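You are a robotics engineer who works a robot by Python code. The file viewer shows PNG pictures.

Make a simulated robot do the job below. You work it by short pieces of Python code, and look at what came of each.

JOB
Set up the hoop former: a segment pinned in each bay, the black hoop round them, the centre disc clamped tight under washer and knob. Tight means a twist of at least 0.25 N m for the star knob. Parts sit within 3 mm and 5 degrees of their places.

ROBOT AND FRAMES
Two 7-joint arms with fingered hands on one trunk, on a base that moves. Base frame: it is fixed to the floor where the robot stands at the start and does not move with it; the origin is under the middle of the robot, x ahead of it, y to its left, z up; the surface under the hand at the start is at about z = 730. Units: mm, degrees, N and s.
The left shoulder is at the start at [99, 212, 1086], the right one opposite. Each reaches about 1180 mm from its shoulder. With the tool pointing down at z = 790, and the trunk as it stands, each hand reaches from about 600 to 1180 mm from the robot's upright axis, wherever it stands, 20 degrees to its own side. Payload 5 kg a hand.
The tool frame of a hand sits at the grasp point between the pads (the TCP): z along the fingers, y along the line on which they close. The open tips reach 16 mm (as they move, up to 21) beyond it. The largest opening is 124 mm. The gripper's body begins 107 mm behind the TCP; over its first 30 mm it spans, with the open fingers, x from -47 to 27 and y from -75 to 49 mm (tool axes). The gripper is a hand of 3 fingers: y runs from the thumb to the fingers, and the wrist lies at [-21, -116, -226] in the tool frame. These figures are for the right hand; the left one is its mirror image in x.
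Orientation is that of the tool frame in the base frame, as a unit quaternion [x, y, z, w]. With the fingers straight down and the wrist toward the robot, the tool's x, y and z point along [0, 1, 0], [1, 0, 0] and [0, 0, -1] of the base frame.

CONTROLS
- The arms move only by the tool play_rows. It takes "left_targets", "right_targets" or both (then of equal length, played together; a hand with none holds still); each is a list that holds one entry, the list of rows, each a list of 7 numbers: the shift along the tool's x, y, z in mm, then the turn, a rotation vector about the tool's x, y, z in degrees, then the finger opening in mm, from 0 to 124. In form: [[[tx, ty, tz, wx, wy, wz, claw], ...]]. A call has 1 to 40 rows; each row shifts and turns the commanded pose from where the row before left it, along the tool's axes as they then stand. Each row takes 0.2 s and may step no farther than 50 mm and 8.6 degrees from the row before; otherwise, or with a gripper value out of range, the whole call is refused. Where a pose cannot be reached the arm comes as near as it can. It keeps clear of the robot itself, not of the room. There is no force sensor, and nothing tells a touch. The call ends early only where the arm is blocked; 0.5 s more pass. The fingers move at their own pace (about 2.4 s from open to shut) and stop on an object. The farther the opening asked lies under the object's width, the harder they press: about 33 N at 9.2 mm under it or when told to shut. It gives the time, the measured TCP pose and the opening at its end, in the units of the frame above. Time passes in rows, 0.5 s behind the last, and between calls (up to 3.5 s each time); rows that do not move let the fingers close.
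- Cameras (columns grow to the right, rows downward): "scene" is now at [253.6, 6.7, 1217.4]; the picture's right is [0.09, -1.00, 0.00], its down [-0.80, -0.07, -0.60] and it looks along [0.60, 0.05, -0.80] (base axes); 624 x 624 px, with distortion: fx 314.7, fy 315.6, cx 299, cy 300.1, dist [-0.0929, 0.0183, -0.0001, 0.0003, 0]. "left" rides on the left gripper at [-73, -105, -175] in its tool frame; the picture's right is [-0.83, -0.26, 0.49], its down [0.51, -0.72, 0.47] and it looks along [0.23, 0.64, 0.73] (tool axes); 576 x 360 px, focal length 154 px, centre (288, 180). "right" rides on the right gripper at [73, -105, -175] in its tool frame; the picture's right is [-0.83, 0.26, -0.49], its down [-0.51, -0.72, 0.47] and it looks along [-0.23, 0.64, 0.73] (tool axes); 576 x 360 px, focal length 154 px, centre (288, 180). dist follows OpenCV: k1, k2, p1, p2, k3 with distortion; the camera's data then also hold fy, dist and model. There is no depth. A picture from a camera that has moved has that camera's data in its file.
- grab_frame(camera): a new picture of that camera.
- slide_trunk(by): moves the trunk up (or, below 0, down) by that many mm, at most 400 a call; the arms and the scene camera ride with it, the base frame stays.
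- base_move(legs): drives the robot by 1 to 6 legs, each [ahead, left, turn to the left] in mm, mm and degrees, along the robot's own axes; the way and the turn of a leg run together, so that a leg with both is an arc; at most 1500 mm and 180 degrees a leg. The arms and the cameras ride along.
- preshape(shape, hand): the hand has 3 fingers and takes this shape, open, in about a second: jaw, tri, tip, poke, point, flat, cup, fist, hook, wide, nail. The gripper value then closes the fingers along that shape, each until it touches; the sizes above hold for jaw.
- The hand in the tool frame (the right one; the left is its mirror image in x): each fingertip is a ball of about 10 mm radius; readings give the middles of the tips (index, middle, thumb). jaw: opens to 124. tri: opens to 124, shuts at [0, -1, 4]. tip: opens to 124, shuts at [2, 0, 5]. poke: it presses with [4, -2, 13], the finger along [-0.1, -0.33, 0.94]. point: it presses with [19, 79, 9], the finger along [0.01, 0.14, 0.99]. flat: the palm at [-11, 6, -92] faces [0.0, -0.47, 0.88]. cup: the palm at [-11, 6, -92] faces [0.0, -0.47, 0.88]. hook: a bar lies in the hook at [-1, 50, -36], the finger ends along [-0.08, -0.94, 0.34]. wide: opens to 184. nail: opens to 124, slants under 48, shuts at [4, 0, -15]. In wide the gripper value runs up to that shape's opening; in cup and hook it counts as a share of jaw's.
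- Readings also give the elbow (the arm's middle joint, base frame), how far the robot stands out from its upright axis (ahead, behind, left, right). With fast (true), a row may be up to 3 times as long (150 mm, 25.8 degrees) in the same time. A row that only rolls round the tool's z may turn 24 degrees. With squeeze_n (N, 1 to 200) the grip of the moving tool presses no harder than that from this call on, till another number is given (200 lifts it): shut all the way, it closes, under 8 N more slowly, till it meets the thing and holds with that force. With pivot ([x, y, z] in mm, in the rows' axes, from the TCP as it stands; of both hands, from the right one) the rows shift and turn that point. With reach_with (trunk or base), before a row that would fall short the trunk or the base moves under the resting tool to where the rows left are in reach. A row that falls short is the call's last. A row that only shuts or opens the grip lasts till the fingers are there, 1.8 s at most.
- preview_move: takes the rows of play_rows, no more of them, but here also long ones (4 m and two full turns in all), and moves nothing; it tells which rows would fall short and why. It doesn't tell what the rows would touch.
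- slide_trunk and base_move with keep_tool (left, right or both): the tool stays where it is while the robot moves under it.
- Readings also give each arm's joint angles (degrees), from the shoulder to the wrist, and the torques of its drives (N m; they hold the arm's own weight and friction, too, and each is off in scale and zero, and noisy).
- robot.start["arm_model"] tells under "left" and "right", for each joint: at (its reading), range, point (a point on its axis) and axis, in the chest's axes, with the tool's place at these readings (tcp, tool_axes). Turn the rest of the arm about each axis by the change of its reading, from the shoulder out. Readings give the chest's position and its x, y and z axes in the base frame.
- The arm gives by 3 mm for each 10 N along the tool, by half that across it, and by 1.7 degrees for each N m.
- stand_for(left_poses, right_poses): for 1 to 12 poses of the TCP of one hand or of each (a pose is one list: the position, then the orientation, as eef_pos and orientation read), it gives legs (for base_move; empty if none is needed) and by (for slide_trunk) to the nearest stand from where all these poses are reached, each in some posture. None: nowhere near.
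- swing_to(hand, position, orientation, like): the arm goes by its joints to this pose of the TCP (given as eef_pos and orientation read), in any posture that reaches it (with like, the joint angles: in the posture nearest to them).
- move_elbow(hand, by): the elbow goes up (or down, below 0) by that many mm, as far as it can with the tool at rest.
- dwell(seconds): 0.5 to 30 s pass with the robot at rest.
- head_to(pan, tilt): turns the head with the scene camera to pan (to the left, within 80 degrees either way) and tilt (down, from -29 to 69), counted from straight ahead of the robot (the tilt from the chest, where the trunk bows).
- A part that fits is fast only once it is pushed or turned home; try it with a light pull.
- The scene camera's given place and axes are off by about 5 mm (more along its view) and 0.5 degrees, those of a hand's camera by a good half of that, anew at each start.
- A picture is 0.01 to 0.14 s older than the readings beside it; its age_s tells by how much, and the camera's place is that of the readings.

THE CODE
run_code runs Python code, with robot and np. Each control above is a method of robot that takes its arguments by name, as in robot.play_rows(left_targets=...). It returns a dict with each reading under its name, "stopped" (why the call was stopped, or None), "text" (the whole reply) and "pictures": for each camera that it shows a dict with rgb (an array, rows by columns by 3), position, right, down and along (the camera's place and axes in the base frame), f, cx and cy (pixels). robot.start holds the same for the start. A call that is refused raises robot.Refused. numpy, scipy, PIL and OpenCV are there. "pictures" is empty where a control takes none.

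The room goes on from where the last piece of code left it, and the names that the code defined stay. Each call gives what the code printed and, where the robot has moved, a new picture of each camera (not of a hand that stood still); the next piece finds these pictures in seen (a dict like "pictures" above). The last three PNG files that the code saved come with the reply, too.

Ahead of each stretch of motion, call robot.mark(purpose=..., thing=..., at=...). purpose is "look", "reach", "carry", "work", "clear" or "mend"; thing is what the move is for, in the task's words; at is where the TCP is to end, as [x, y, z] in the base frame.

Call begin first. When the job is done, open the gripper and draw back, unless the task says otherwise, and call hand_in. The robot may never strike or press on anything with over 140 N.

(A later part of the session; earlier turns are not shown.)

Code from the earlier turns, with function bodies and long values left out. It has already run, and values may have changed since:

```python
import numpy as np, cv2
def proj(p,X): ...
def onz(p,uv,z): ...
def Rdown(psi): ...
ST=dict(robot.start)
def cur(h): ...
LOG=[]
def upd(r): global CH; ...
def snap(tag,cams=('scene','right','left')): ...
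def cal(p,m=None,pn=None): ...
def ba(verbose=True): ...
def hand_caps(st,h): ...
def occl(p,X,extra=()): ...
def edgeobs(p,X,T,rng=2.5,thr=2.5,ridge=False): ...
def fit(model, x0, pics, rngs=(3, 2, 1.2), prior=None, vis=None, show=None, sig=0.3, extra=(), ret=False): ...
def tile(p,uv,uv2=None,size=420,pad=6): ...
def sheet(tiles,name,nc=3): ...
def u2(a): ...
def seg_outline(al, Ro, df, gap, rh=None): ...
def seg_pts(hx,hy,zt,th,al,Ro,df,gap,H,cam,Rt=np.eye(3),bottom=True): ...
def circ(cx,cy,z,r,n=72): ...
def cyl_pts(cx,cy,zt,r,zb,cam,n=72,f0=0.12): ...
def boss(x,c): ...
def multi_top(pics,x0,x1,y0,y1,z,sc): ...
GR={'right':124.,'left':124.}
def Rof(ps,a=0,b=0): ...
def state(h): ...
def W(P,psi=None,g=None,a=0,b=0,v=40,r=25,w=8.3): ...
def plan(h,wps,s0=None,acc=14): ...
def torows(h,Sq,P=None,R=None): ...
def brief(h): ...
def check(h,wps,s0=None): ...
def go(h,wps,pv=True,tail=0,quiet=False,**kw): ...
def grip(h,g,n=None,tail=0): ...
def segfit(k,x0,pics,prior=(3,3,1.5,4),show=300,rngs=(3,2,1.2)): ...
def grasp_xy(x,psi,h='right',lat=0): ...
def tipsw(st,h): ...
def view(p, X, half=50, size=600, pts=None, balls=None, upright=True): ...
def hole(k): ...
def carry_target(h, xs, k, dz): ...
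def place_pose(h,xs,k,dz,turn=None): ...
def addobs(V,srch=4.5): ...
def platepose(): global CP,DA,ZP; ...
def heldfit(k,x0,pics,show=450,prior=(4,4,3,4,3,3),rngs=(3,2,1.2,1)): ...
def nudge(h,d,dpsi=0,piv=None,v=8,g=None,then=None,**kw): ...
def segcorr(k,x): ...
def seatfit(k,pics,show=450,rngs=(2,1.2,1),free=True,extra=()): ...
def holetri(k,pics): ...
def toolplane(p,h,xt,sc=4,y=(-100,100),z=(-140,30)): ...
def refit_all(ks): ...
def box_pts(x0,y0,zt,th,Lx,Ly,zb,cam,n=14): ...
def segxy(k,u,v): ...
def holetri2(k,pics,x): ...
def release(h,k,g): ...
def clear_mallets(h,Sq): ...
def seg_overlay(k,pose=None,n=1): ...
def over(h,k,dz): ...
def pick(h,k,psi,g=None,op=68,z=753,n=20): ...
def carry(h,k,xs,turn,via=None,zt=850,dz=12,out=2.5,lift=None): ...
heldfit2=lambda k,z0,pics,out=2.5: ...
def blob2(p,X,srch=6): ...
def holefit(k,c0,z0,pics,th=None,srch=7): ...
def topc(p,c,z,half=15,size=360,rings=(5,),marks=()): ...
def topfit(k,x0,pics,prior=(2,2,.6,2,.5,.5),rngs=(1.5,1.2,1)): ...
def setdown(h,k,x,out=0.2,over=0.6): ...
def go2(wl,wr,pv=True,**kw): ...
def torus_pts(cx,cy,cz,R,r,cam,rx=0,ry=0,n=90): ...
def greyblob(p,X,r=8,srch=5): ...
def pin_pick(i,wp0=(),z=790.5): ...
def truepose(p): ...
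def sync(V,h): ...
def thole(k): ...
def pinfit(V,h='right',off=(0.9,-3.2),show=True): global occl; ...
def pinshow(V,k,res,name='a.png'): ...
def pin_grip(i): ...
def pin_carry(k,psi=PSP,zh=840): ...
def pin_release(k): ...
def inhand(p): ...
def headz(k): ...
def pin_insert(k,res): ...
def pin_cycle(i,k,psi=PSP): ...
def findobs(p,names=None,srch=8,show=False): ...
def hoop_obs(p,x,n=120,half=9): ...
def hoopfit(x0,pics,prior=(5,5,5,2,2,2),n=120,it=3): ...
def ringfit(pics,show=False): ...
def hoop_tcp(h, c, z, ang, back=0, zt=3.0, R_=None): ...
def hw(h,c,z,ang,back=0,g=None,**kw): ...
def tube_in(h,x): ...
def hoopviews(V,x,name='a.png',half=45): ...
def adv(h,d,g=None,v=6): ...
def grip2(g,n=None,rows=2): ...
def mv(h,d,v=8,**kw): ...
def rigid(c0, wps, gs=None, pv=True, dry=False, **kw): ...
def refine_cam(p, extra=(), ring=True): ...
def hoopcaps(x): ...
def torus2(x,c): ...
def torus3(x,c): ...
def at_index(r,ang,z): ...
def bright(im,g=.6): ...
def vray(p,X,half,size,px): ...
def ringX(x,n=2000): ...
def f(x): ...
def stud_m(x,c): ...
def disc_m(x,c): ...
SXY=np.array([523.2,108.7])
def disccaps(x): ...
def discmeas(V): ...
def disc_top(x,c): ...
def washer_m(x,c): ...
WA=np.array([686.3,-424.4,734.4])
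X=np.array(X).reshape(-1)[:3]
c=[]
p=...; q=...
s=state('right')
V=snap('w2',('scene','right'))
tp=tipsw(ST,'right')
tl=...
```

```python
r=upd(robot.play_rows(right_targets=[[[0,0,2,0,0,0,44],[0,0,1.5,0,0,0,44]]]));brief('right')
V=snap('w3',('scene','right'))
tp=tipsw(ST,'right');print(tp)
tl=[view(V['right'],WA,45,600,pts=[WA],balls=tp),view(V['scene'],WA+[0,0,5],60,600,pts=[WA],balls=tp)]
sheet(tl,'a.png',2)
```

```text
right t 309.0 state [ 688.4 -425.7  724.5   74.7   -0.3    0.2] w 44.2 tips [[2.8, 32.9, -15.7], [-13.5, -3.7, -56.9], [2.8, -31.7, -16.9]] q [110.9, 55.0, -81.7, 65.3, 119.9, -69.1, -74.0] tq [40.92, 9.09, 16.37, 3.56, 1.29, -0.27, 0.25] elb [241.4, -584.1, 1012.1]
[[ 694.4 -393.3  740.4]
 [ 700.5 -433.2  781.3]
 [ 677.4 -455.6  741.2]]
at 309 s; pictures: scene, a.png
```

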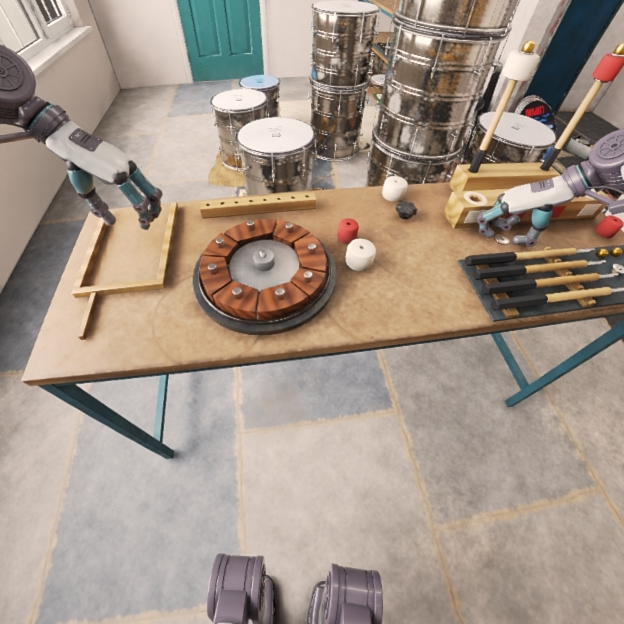

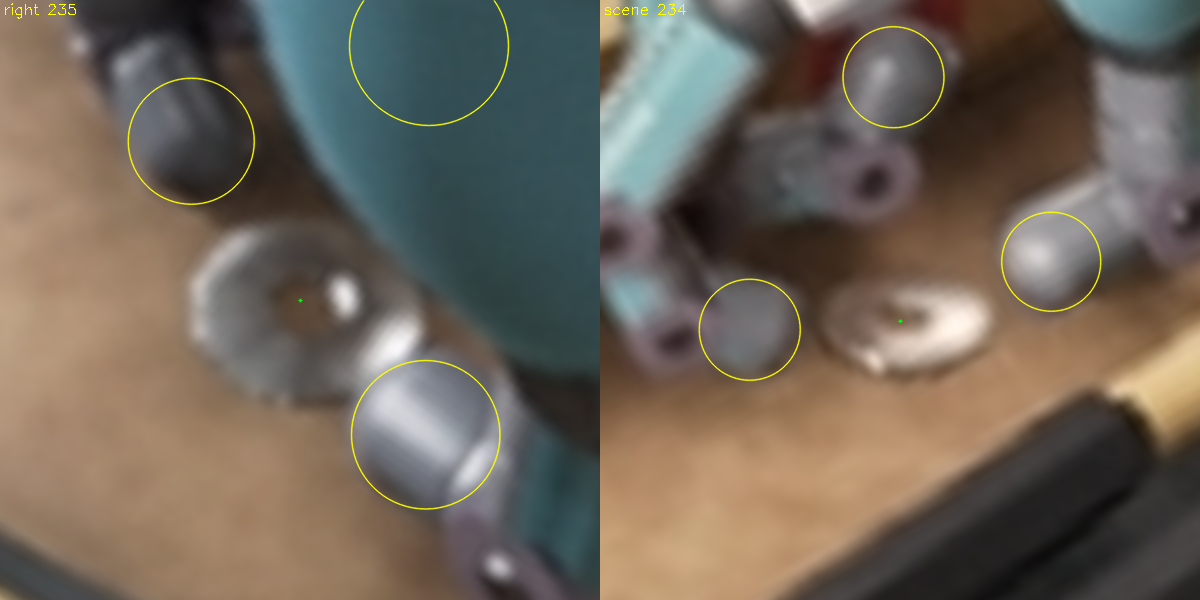

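```python
r=upd(robot.play_rows(right_targets=[[[0,0,0.8,0,0,0,44],[0,0,0,0,0,0,0],[0,0,0,0,0,0,0]]],squeeze_n=5));GR['right']=0;brief('right')
V=snap('w4',('scene','right'))
tp=tipsw(ST,'right');print(tp)
tl=[view(V['right'],WA,45,600,pts=[WA],balls=tp),view(V['scene'],WA+[0,0,5],60,600,pts=[WA],balls=tp),view(V['right'],WA,45,600),view(V['scene'],WA+[0,0,5],60,600)]
sheet(tl,'a.png',2)
```

```text
right t 311.1 state [ 688.9 -425.1  726.1   74.8    0.     0. ] w 26.8 tips [[4.4, 23.1, -15.9], [-13.1, -5.0, -66.1], [3.3, -25.2, -15.9]] q [110.9, 54.9, -81.8, 65.4, 119.5, -69.0, -73.8] tq [40.96, 9.54, 14.92, 3.38, 0.7, -0.17, 0.29] elb [241.8, -584.9, 1013.5]
[[ 690.7 -401.7  742. ]
 [ 700.2 -433.4  792.2]
 [ 679.1 -448.6  742. ]]
at 311 s; pictures: scene, right, a.png
```

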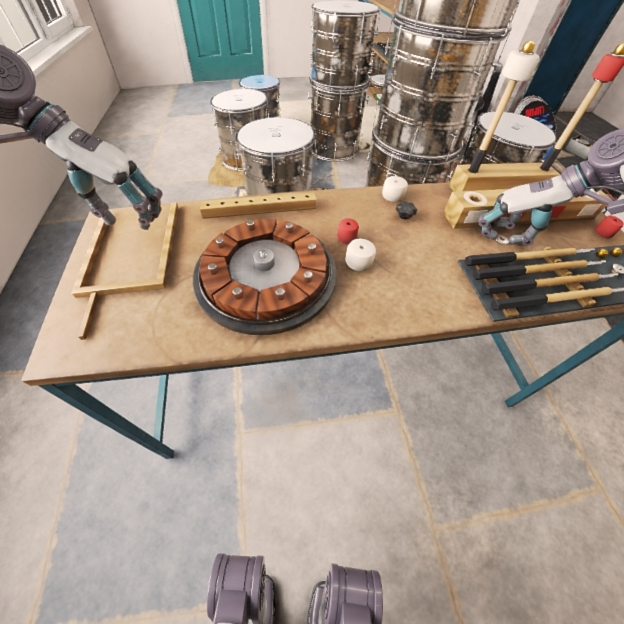

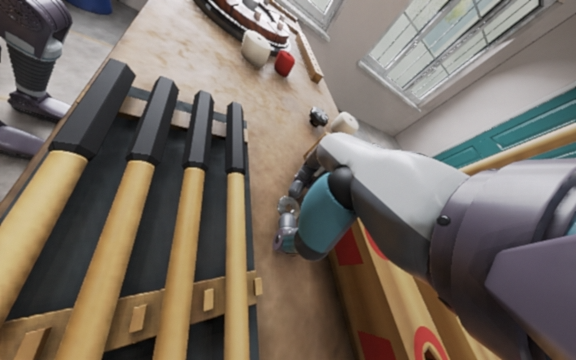

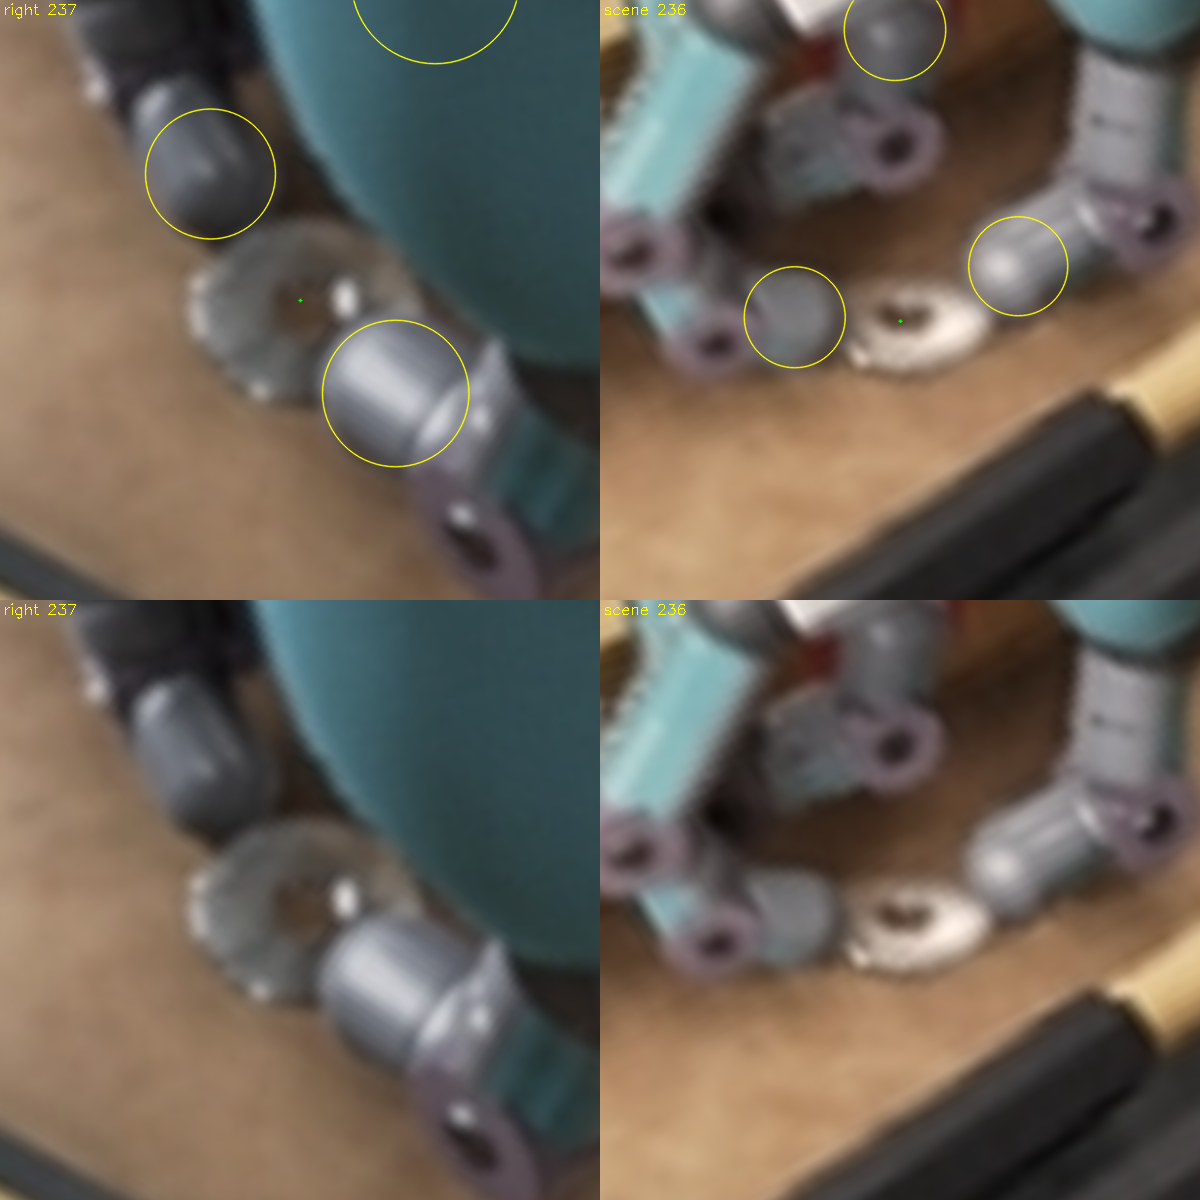

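```python
robot.mark(purpose='carry',thing='washer',at=[523,108.7,812])
r=upd(robot.play_rows(right_targets=[[[0,0,0,0,0,0,0],[0,0,-4,0,0,0,0]]+[[0,0,-8,0,0,0,0]]*3]));brief('right')
V=snap('w5',('scene','right'))
tp=tipsw(ST,'right');print(tp);M=(tp[0]+tp[2])/2-[0,0,8]
tl=[view(V['right'],M,45,600,pts=[M],balls=tp),view(V['scene'],M,60,600,pts=[M],balls=tp),view(V['right'],M,45,600),view(V['scene'],M,60,600)]
sheet(tl,'a.png',2)
```

```text
right t 312.6 state [ 689.7 -426.   751.3   74.8    0.1   -0. ] w 24.8 tips [[4.1, 21.2, -13.8], [-12.4, -4.2, -65.1], [3.3, -25.2, -15.9]] q [113.4, 55.6, -82.4, 66.4, 119.7, -70.2, -72.4] tq [41.96, 7.16, 18.13, 2.67, 1.31, 0.0, 0.18] elb [243.7, -586.4, 1022.8]
[[ 691.3 -404.4  765.1]
 [ 700.6 -433.2  816.4]
 [ 679.9 -449.4  767.2]]
at 313 s; pictures: scene, right, a.png
```

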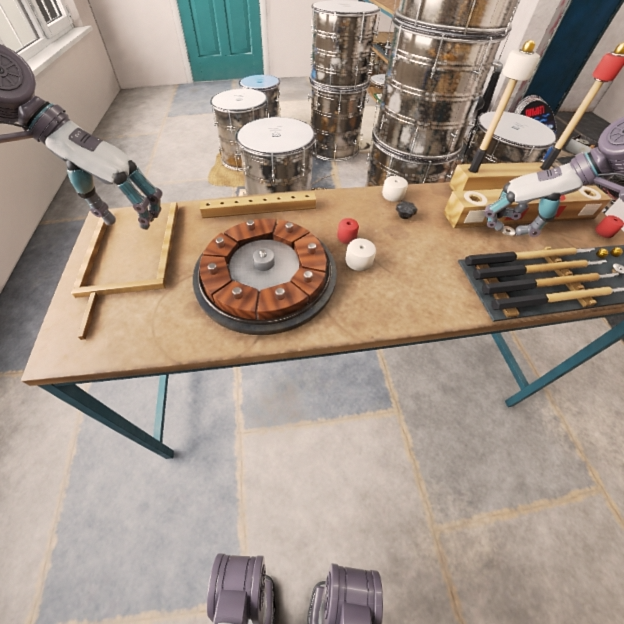

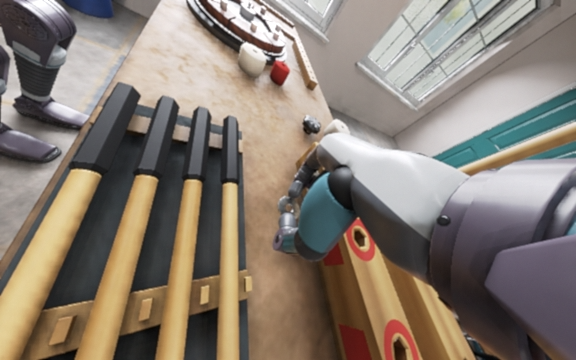

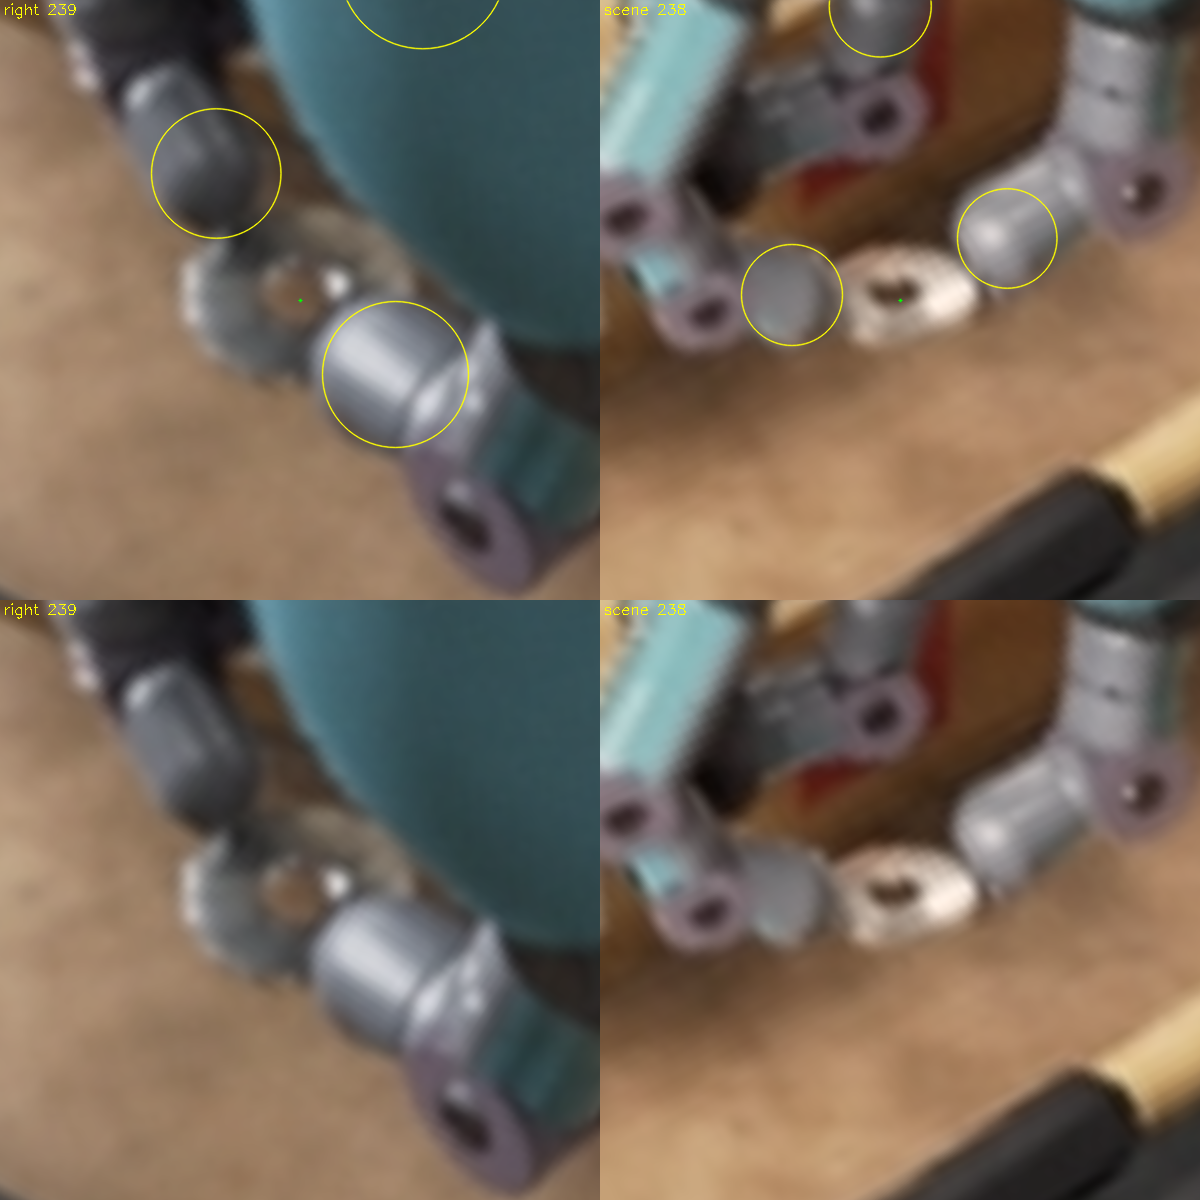

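```python
P,R=cur('right')
xw,sd,n=fit(washer_m,[M[0],M[1],M[2],17,5.5,3],[V['right'],V['scene']],prior=[3,3,2,.05,.3,.05],rngs=(2,1.5,1),show=400);print(xw,sd,n,R.T@(xw[:3]-P))
off=np.array([3.7,-2.0,-7.5])
ps=55;T=np.r_[SXY,811.5]-Rdown(ps)@off;print(T)
wp=[W([680,-415,815],75,0,v=20,r=40),W([560,-20,835],60,0,v=36,r=60),W(T+[0,0,14],ps,0,v=24,r=12),W(T,ps,0,v=8)]
print(clear_mallets('right',plan('right',wp)))
robot.mark(purpose='carry',thing='washer',at=[float(v) for v in T])
go('right',wp)
V=snap('w6')
addobs(V);ba(False);sync(V,'right')
tp=tipsw(ST,'right');P,R=cur('right');M=P+R@off;S0=np.r_[SXY,800.6];print(M)
tl=[view(V[c],S0+[0,0,5],35,600,pts=[M,S0]) for c in('right','scene','left')]+[view(V[c],S0+[0,0,5],35,600) for c in('right','scene','left')]
sheet(tl,'a.png',3)
```

```text
[ 685.7 -426.1  760.5   17.     5.4    3. ] [0.3 0.3 0.3 0.  0.2 0. ] (33, 0.7) [ 3.9 -1.1 -9.2]
[527.4 108.2 804. ]
(array([133.9, 248.1, 113.3, 134.7, 116.1]), array([4, 3, 0, 4, 0]))
right t 317.3 state [528.5 108.7 805.4  55.    0.1  -0. ] w 24.5 tips [[4.1, 21.2, -13.8], [-12.4, -4.2, -65.1], [3.3, -25.2, -15.9]] q [123.4, 30.9, -93.4, 112.0, 66.7, -53.9, 33.0] tq [42.49, 1.06, 20.43, 1.79, -0.14, 0.91, 0.27] elb [377.1, -427.3, 1059.3]
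median px 0.11 bad []
 sync right [529.4 109.2 806.1] [0.9 0.5 0.7] n 2
[525.3 109.7 813.6]
at 317 s; pictures: scene, right, a.png
```

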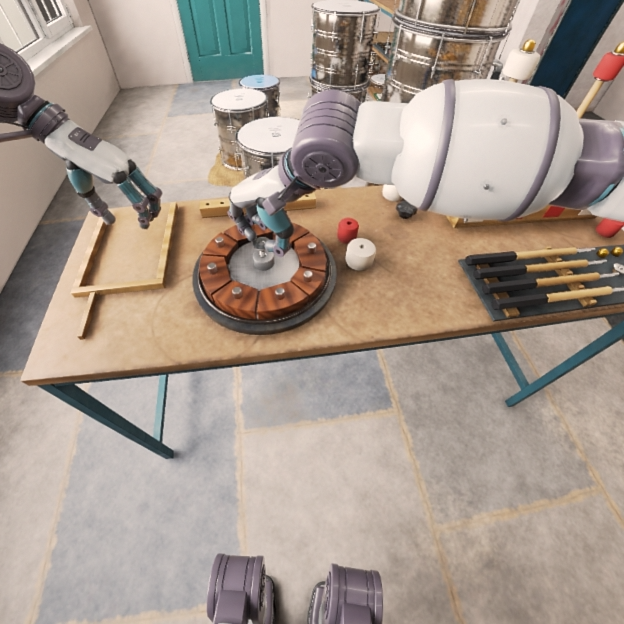

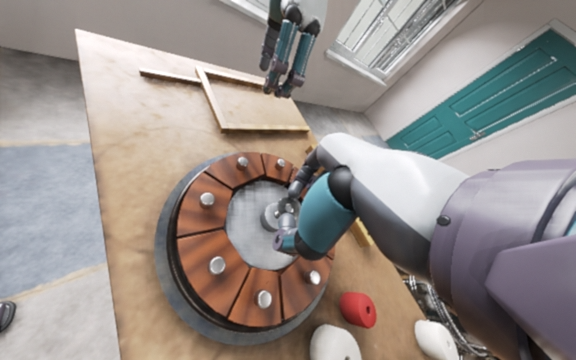

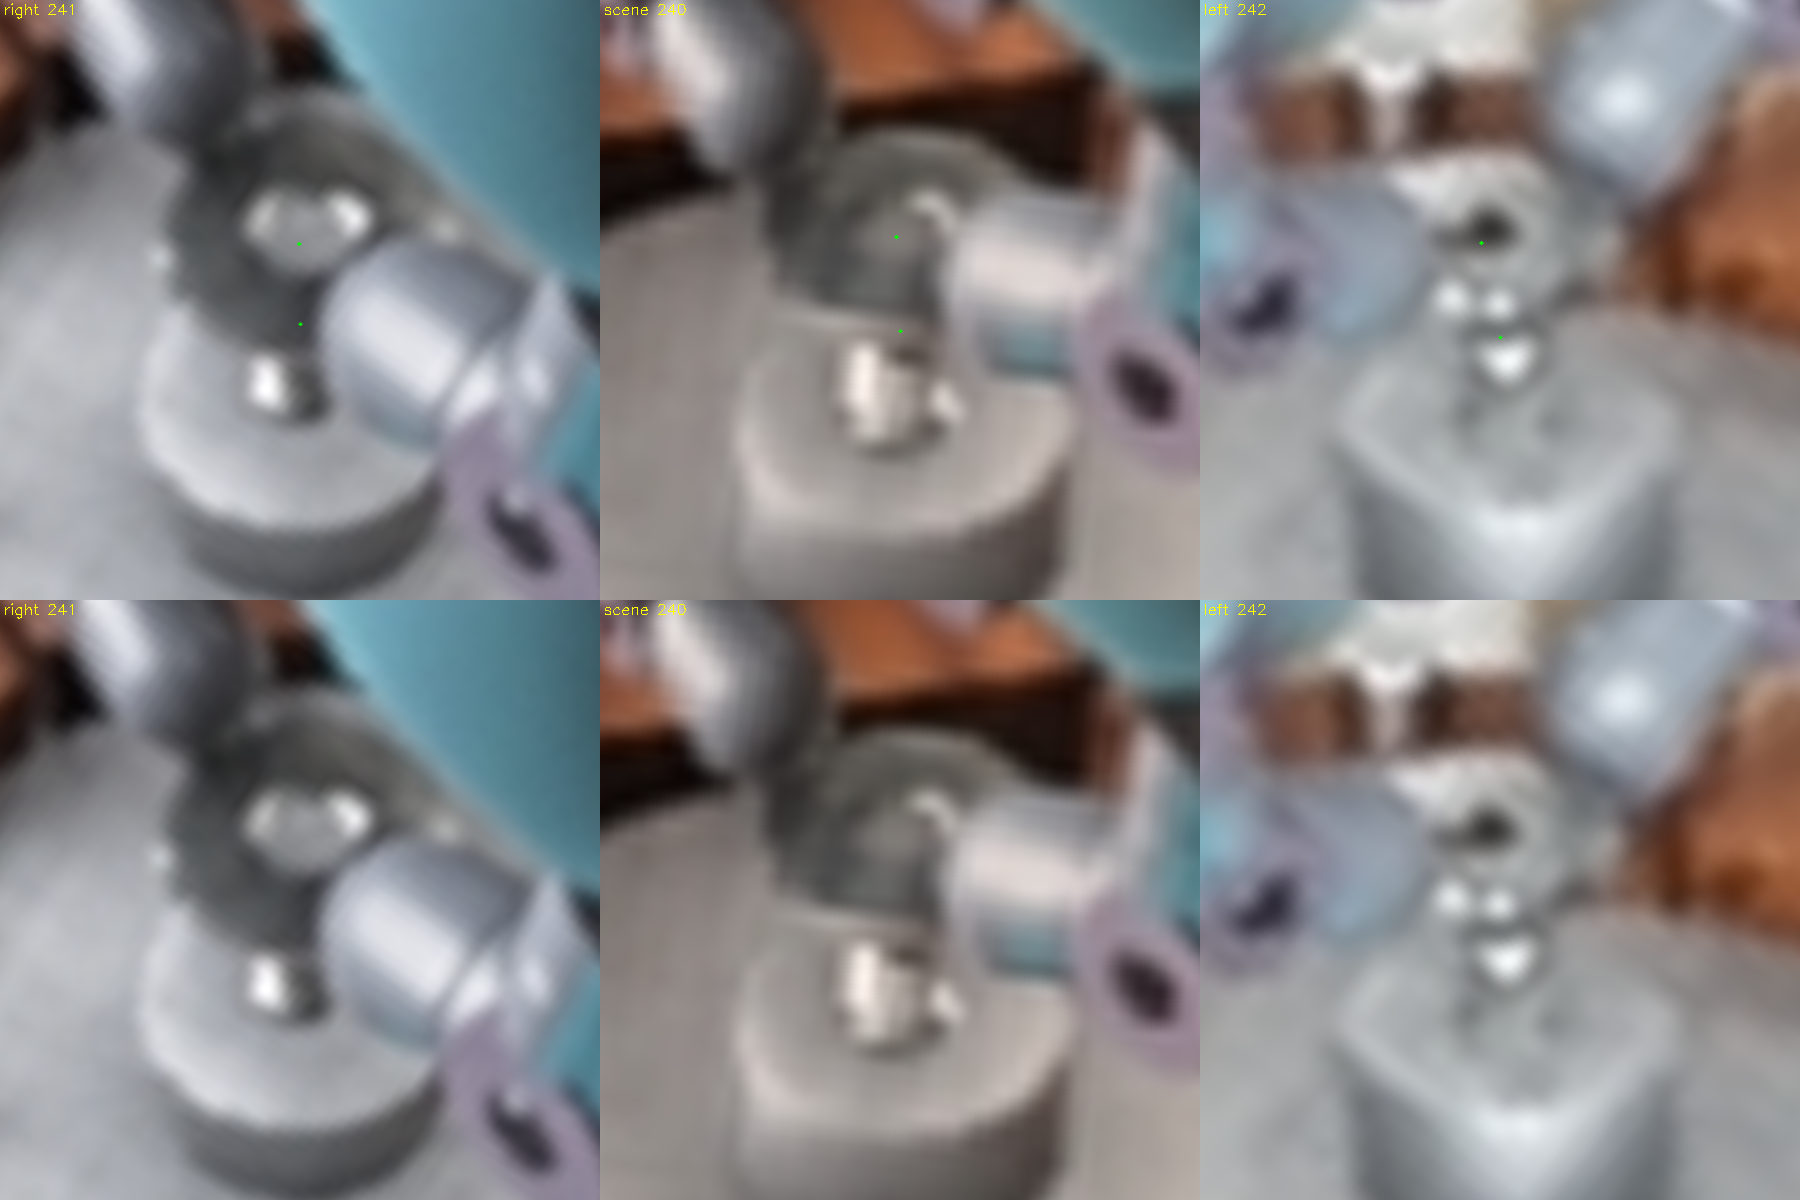

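```python
for c in V: print(c,refine_cam(V[c]))
sync(V,'right')
P,R=cur('right');M=P+R@np.array([3.9,-1.1,-9.0]);print(M)
def hub_m(x,c):
    X,T,v=cyl_pts(x[0],x[1],x[2],x[3],765,c,n=48,f0=.3);return X,T,v
ex=[(M,M+[0,0,.1],17)]
xh,sd,n=fit(hub_m,[522.6,108,786.5,19.7],list(V.values()),prior=[2,2,1,.3],rngs=(2,1.5,1),show=400,extra=ex);print('hub',xh,sd,n);t1=fit.tiles
def washer2(x,c):
    X,T,U=circ(x[0],x[1],x[2]-1.5,x[3],40);X2,T2,U2=circ(x[0],x[1],x[2],x[4],12)
    f=((c-X)*U).sum(1)/np.linalg.norm((c-X)[:,:2],axis=1);X[:,2]-=np.sign(f)*np.minimum(1,abs(f)*3)*1.3
    return np.vstack([X,X2]),np.vstack([T,T2]),np.r_[np.ones(40,bool),((c-X2)*U2).sum(1)>0]
xw,sd,n=fit(washer2,[*M,17,5.5],list(V.values()),prior=[2,2,1.5,.1,.3],rngs=(1.5,1.2,1),show=400);print('washer',xw,sd,n,R.T@(xw[:3]-P))
t2=fit.tiles
t3=[topc(V[c],xw[:2],xw[2],25,400,rings=(5.5,17)) for c in V]+[topc(V[c],SXY,786.5,25,400,rings=(5,19.7)) for c in V]
sheet(t1+t2,'a.png',3);sheet(t3,'b.png',3)
```

```text
scene 227
right 198
left 181
 sync right [529.3 109.7 806.2] [-0.2  0.5  0.1] n 2
[525.4 111.  815.3]
hub [522.3 109.  787.1  19.6] [0.2 0.1 0.2 0.1] (114, 0.79)
washer [526.8 108.5 815.1  16.9   5.9] [0.2 0.2 0.2 0.1 0.2] (57, 0.77) [ 1.4 -2.4 -8.9]
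at 317 s; pictures: a.png, b.png
```

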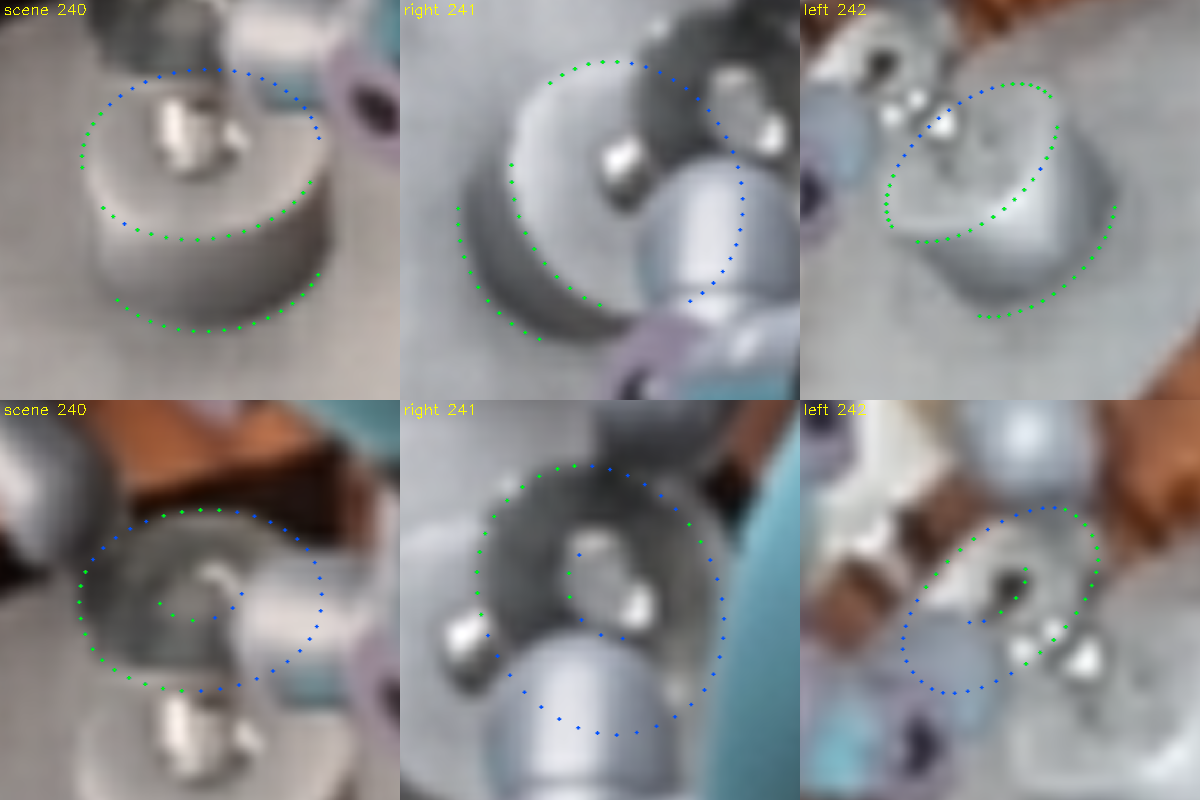

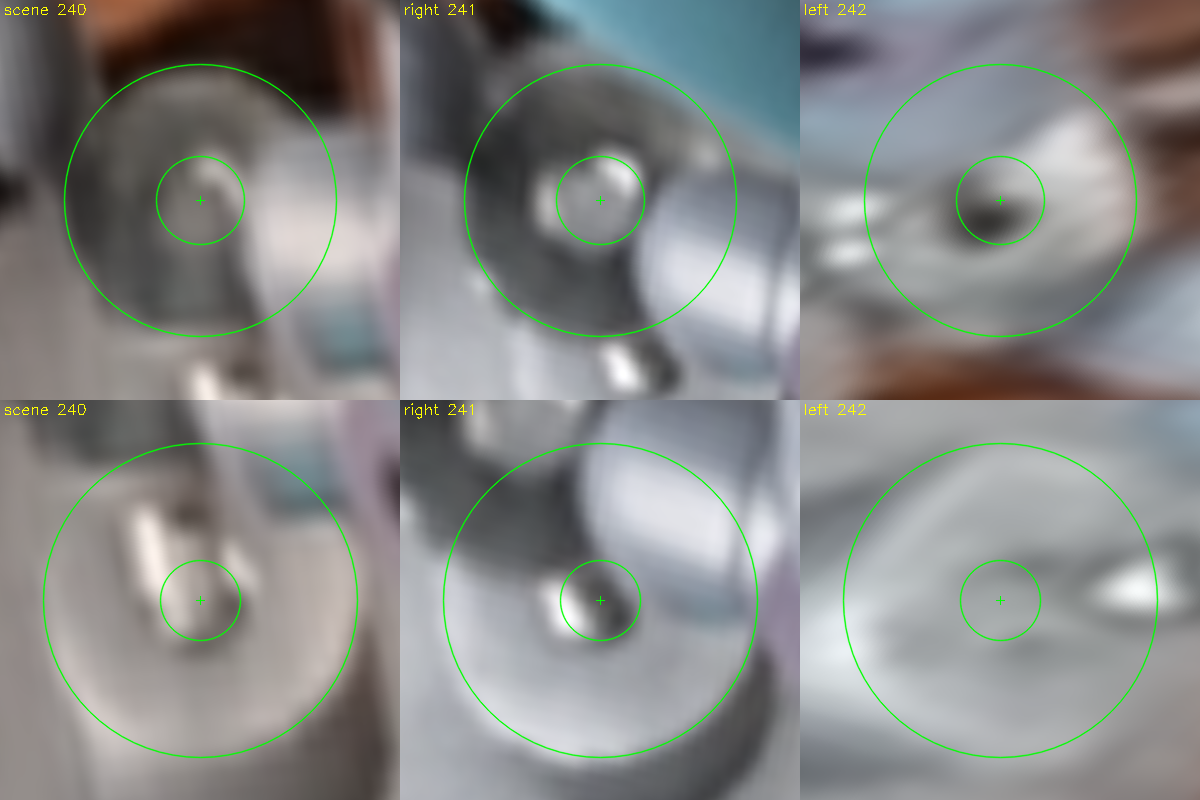

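```python
C0=np.array([526,109.5,815.])
def viewray(p,X,half,size,u,v):
    q=cal(p);X=np.array(X,float);d=X-q['position'];d/=np.linalg.norm(d);r=np.cross(d,[0,0,1.]);r/=np.linalg.norm(r);dn=np.cross(d,r)
    G=X+(u-size/2)*2*half/size*r+(v-size/2)*2*half/size*dn;e=G-q['position'];return q['position'],e/np.linalg.norm(e)
def ring_pts(c,z,r,n=36): return list(circ(c[0],c[1],z,r,n)[0])
def stretch(im):
    a,b=np.percentile(im,[1,99]);return np.clip((im-a)/(b-a)*255,0,255).astype(np.uint8)
tl=[stretch(view(V[c],C0,24,600)) for c in V]+[view(V[c],C0,24,600,pts=ring_pts(C0,C0[2],17)+ring_pts(C0,C0[2],5.6,16)+[C0]) for c in V]
sheet(tl,'a.png',3)
```

```text
at 317 s; pictures: a.png
```

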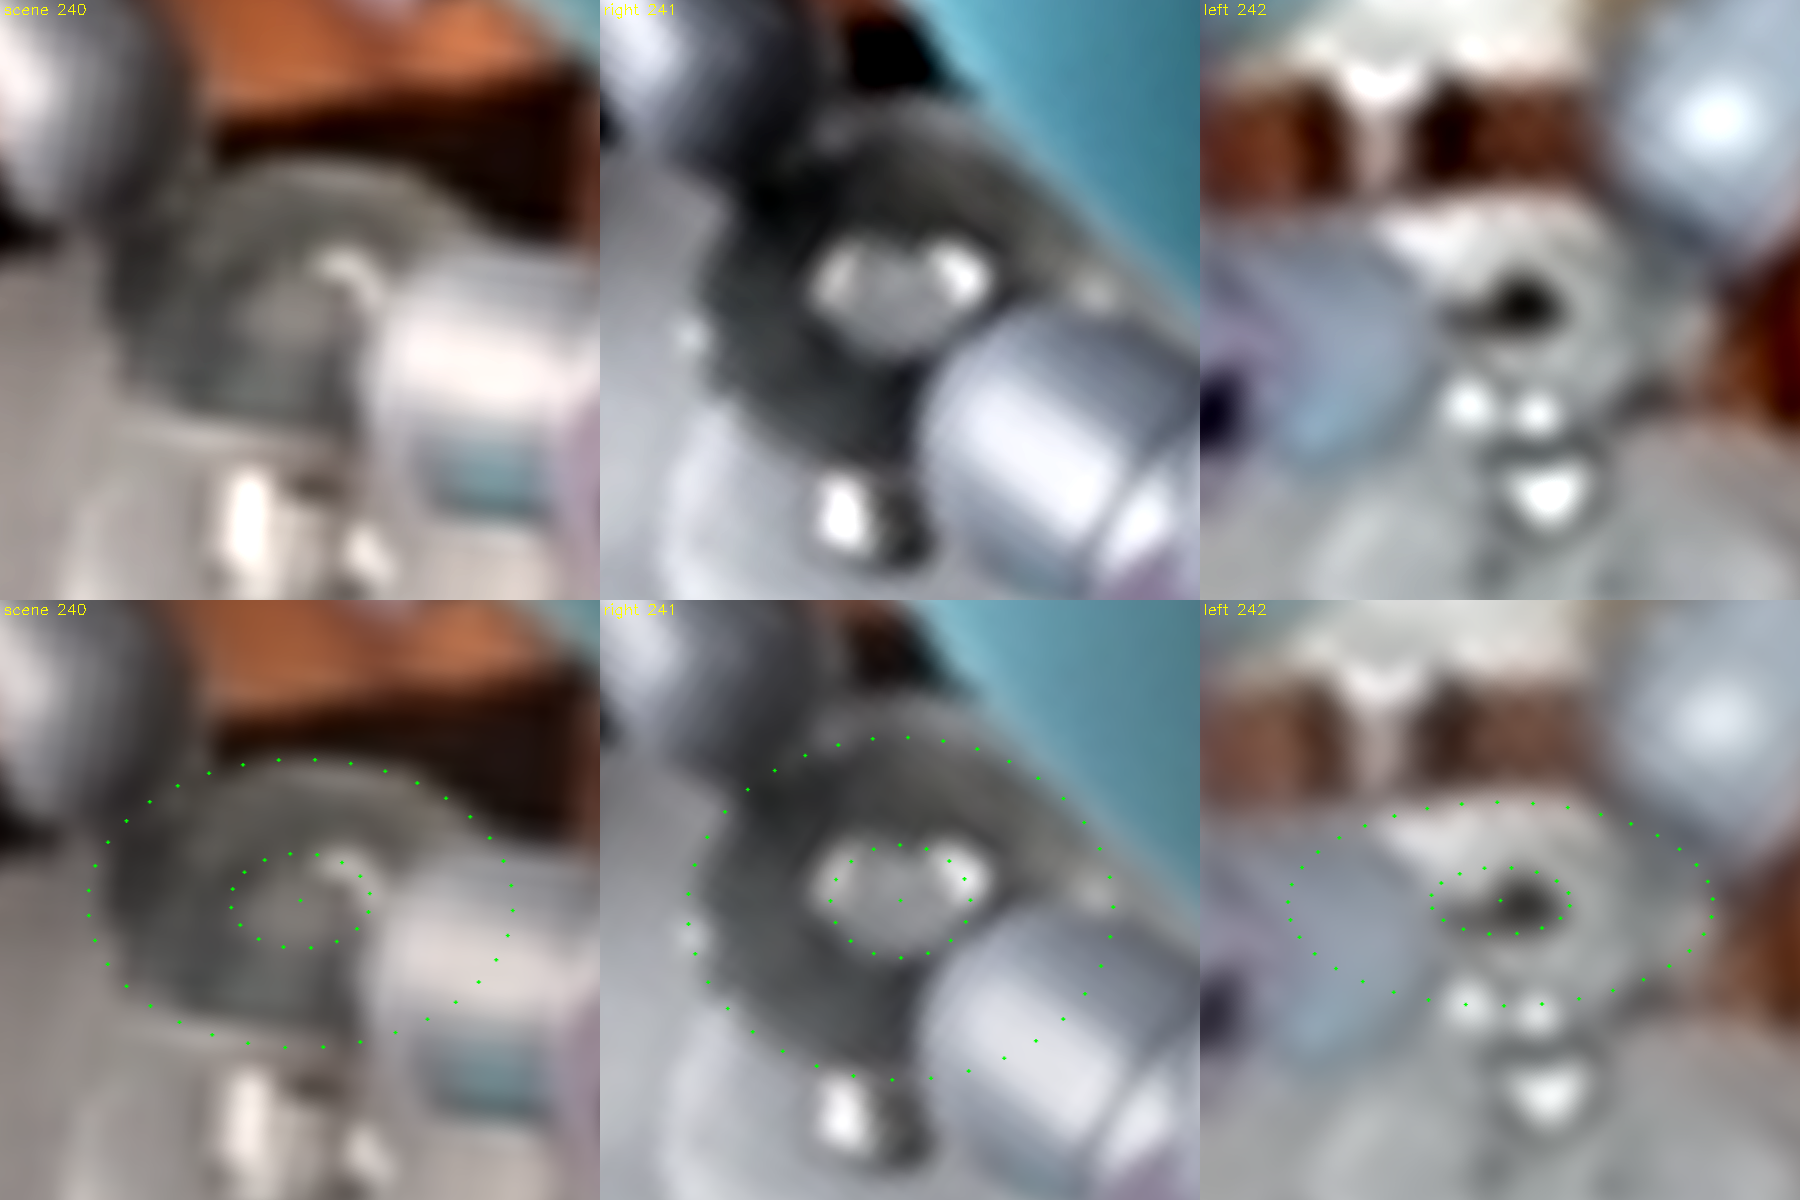

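```python
P,R=cur('right');WOFF=R.T@(np.array([526,109.3,815.6])-P);print(WOFF)
ST0=np.array([522.9,108.8])
nudge('right',np.array([-3.1,-0.5,-10.0]),v=5)
def wcheck(tag,half=24):
    global V,C0
    V=snap(tag);addobs(V);ba(False)
    for c in V: refine_cam(V[c])
    sync(V,'right');P,R=cur('right');C0=P+R@WOFF;print('washer',C0)
    tl=[stretch(view(V[c],C0,half,600)) for c in V]+[view(V[c],C0,half,600,pts=ring_pts(C0,C0[2],17)+ring_pts(C0,C0[2],5.6,16)+[np.r_[ST0,800.6],np.r_[ST0,786.8]]) for c in V]
    sheet(tl,'a.png',3)
wcheck('w7')
```

```text
[ 2.5 -2.2 -9.3]
right t 318.3 state [525.1 108.7 794.7  55.2  -0.1   0. ] w 24.5 tips [[4.1, 21.2, -13.8], [-12.4, -4.2, -65.1], [3.3, -25.2, -15.9]] q [122.4, 31.1, -93.7, 112.5, 65.3, -53.6, 33.6] tq [41.88, 1.69, 18.71, 1.59, -0.21, 0.72, 0.24] elb [374.3, -429.5, 1051.2]
median px 0.11 bad []
 sync right [525.  109.4 795.4] [-0.1  0.7  0.7] n 2
washer [521.7 109.  804.8]
at 318 s; pictures: scene, right, a.png
```

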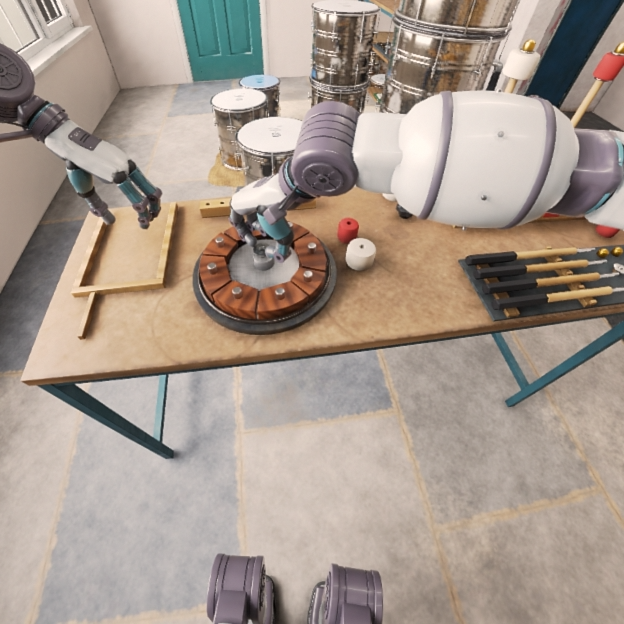

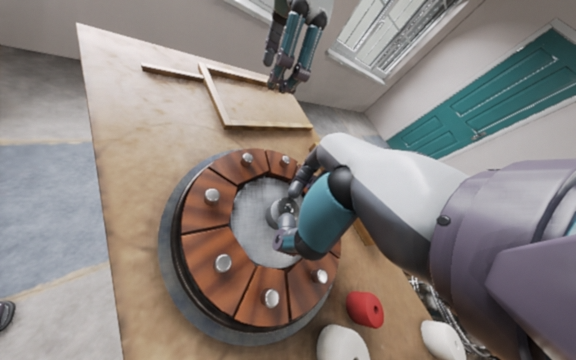

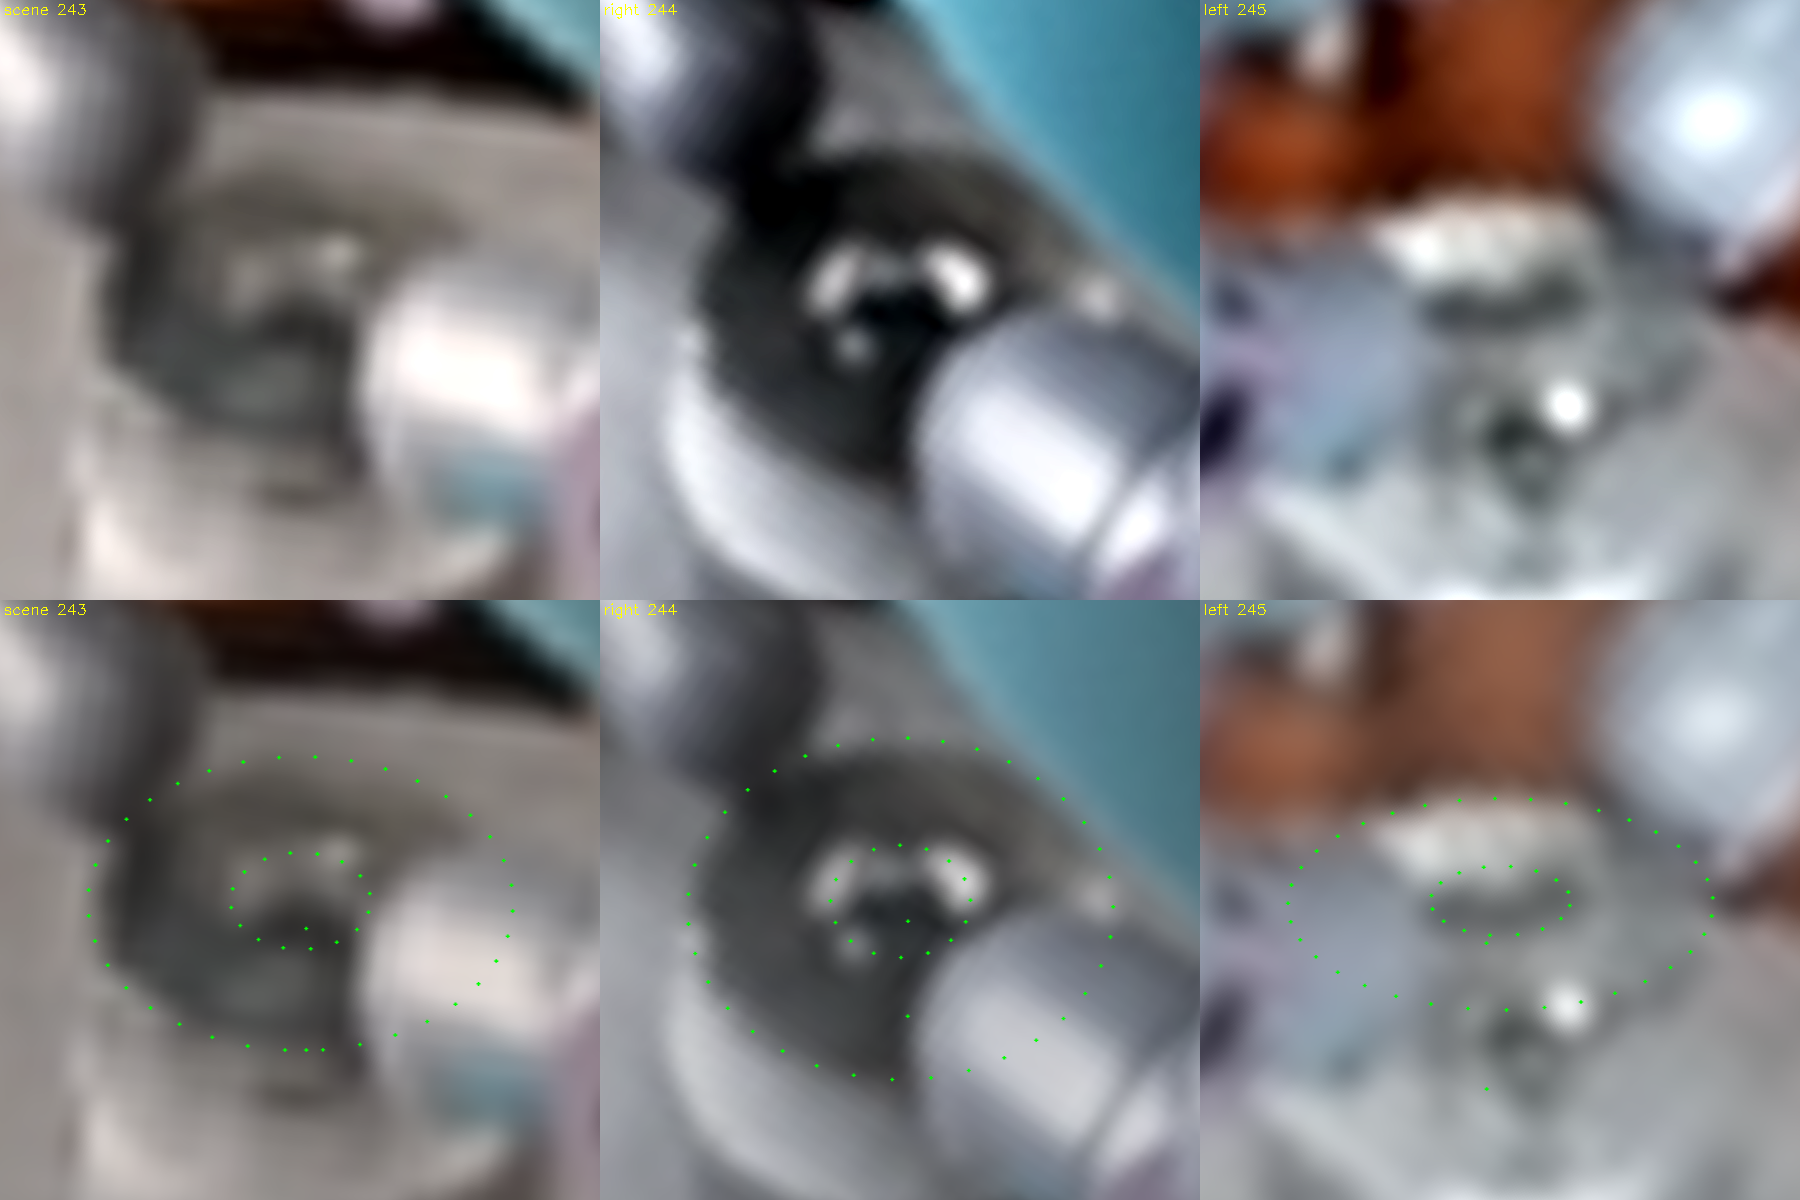

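```python
r=upd(robot.play_rows(right_targets=[[[-0.7,0.35,0.3,0,0,0,0],[0,0,1.5,0,0,0,0],[0,0,2,0,0,0,0],[0,0,2,0,0,0,0],[0,0,1.5,0,0,0,0]]]));brief('right')
wcheck('w8')
```

```text
right t 319.7 state [525.5 109.1 787.   55.2  -0.1   0. ] w 24.5 tips [[4.1, 21.2, -13.8], [-12.4, -4.2, -65.1], [3.3, -25.2, -15.9]] q [121.8, 31.0, -93.8, 112.2, 64.6, -53.3, 33.5] tq [42.71, 0.99, 19.51, 3.17, -0.27, 0.83, 0.5] elb [373.1, -428.3, 1049.5]
median px 0.11 bad []
 sync right [526.  109.6 788.2] [0.5 0.5 1.2] n 1
washer [522.8 109.2 797.6]
at 320 s; pictures: scene, right, a.png
```

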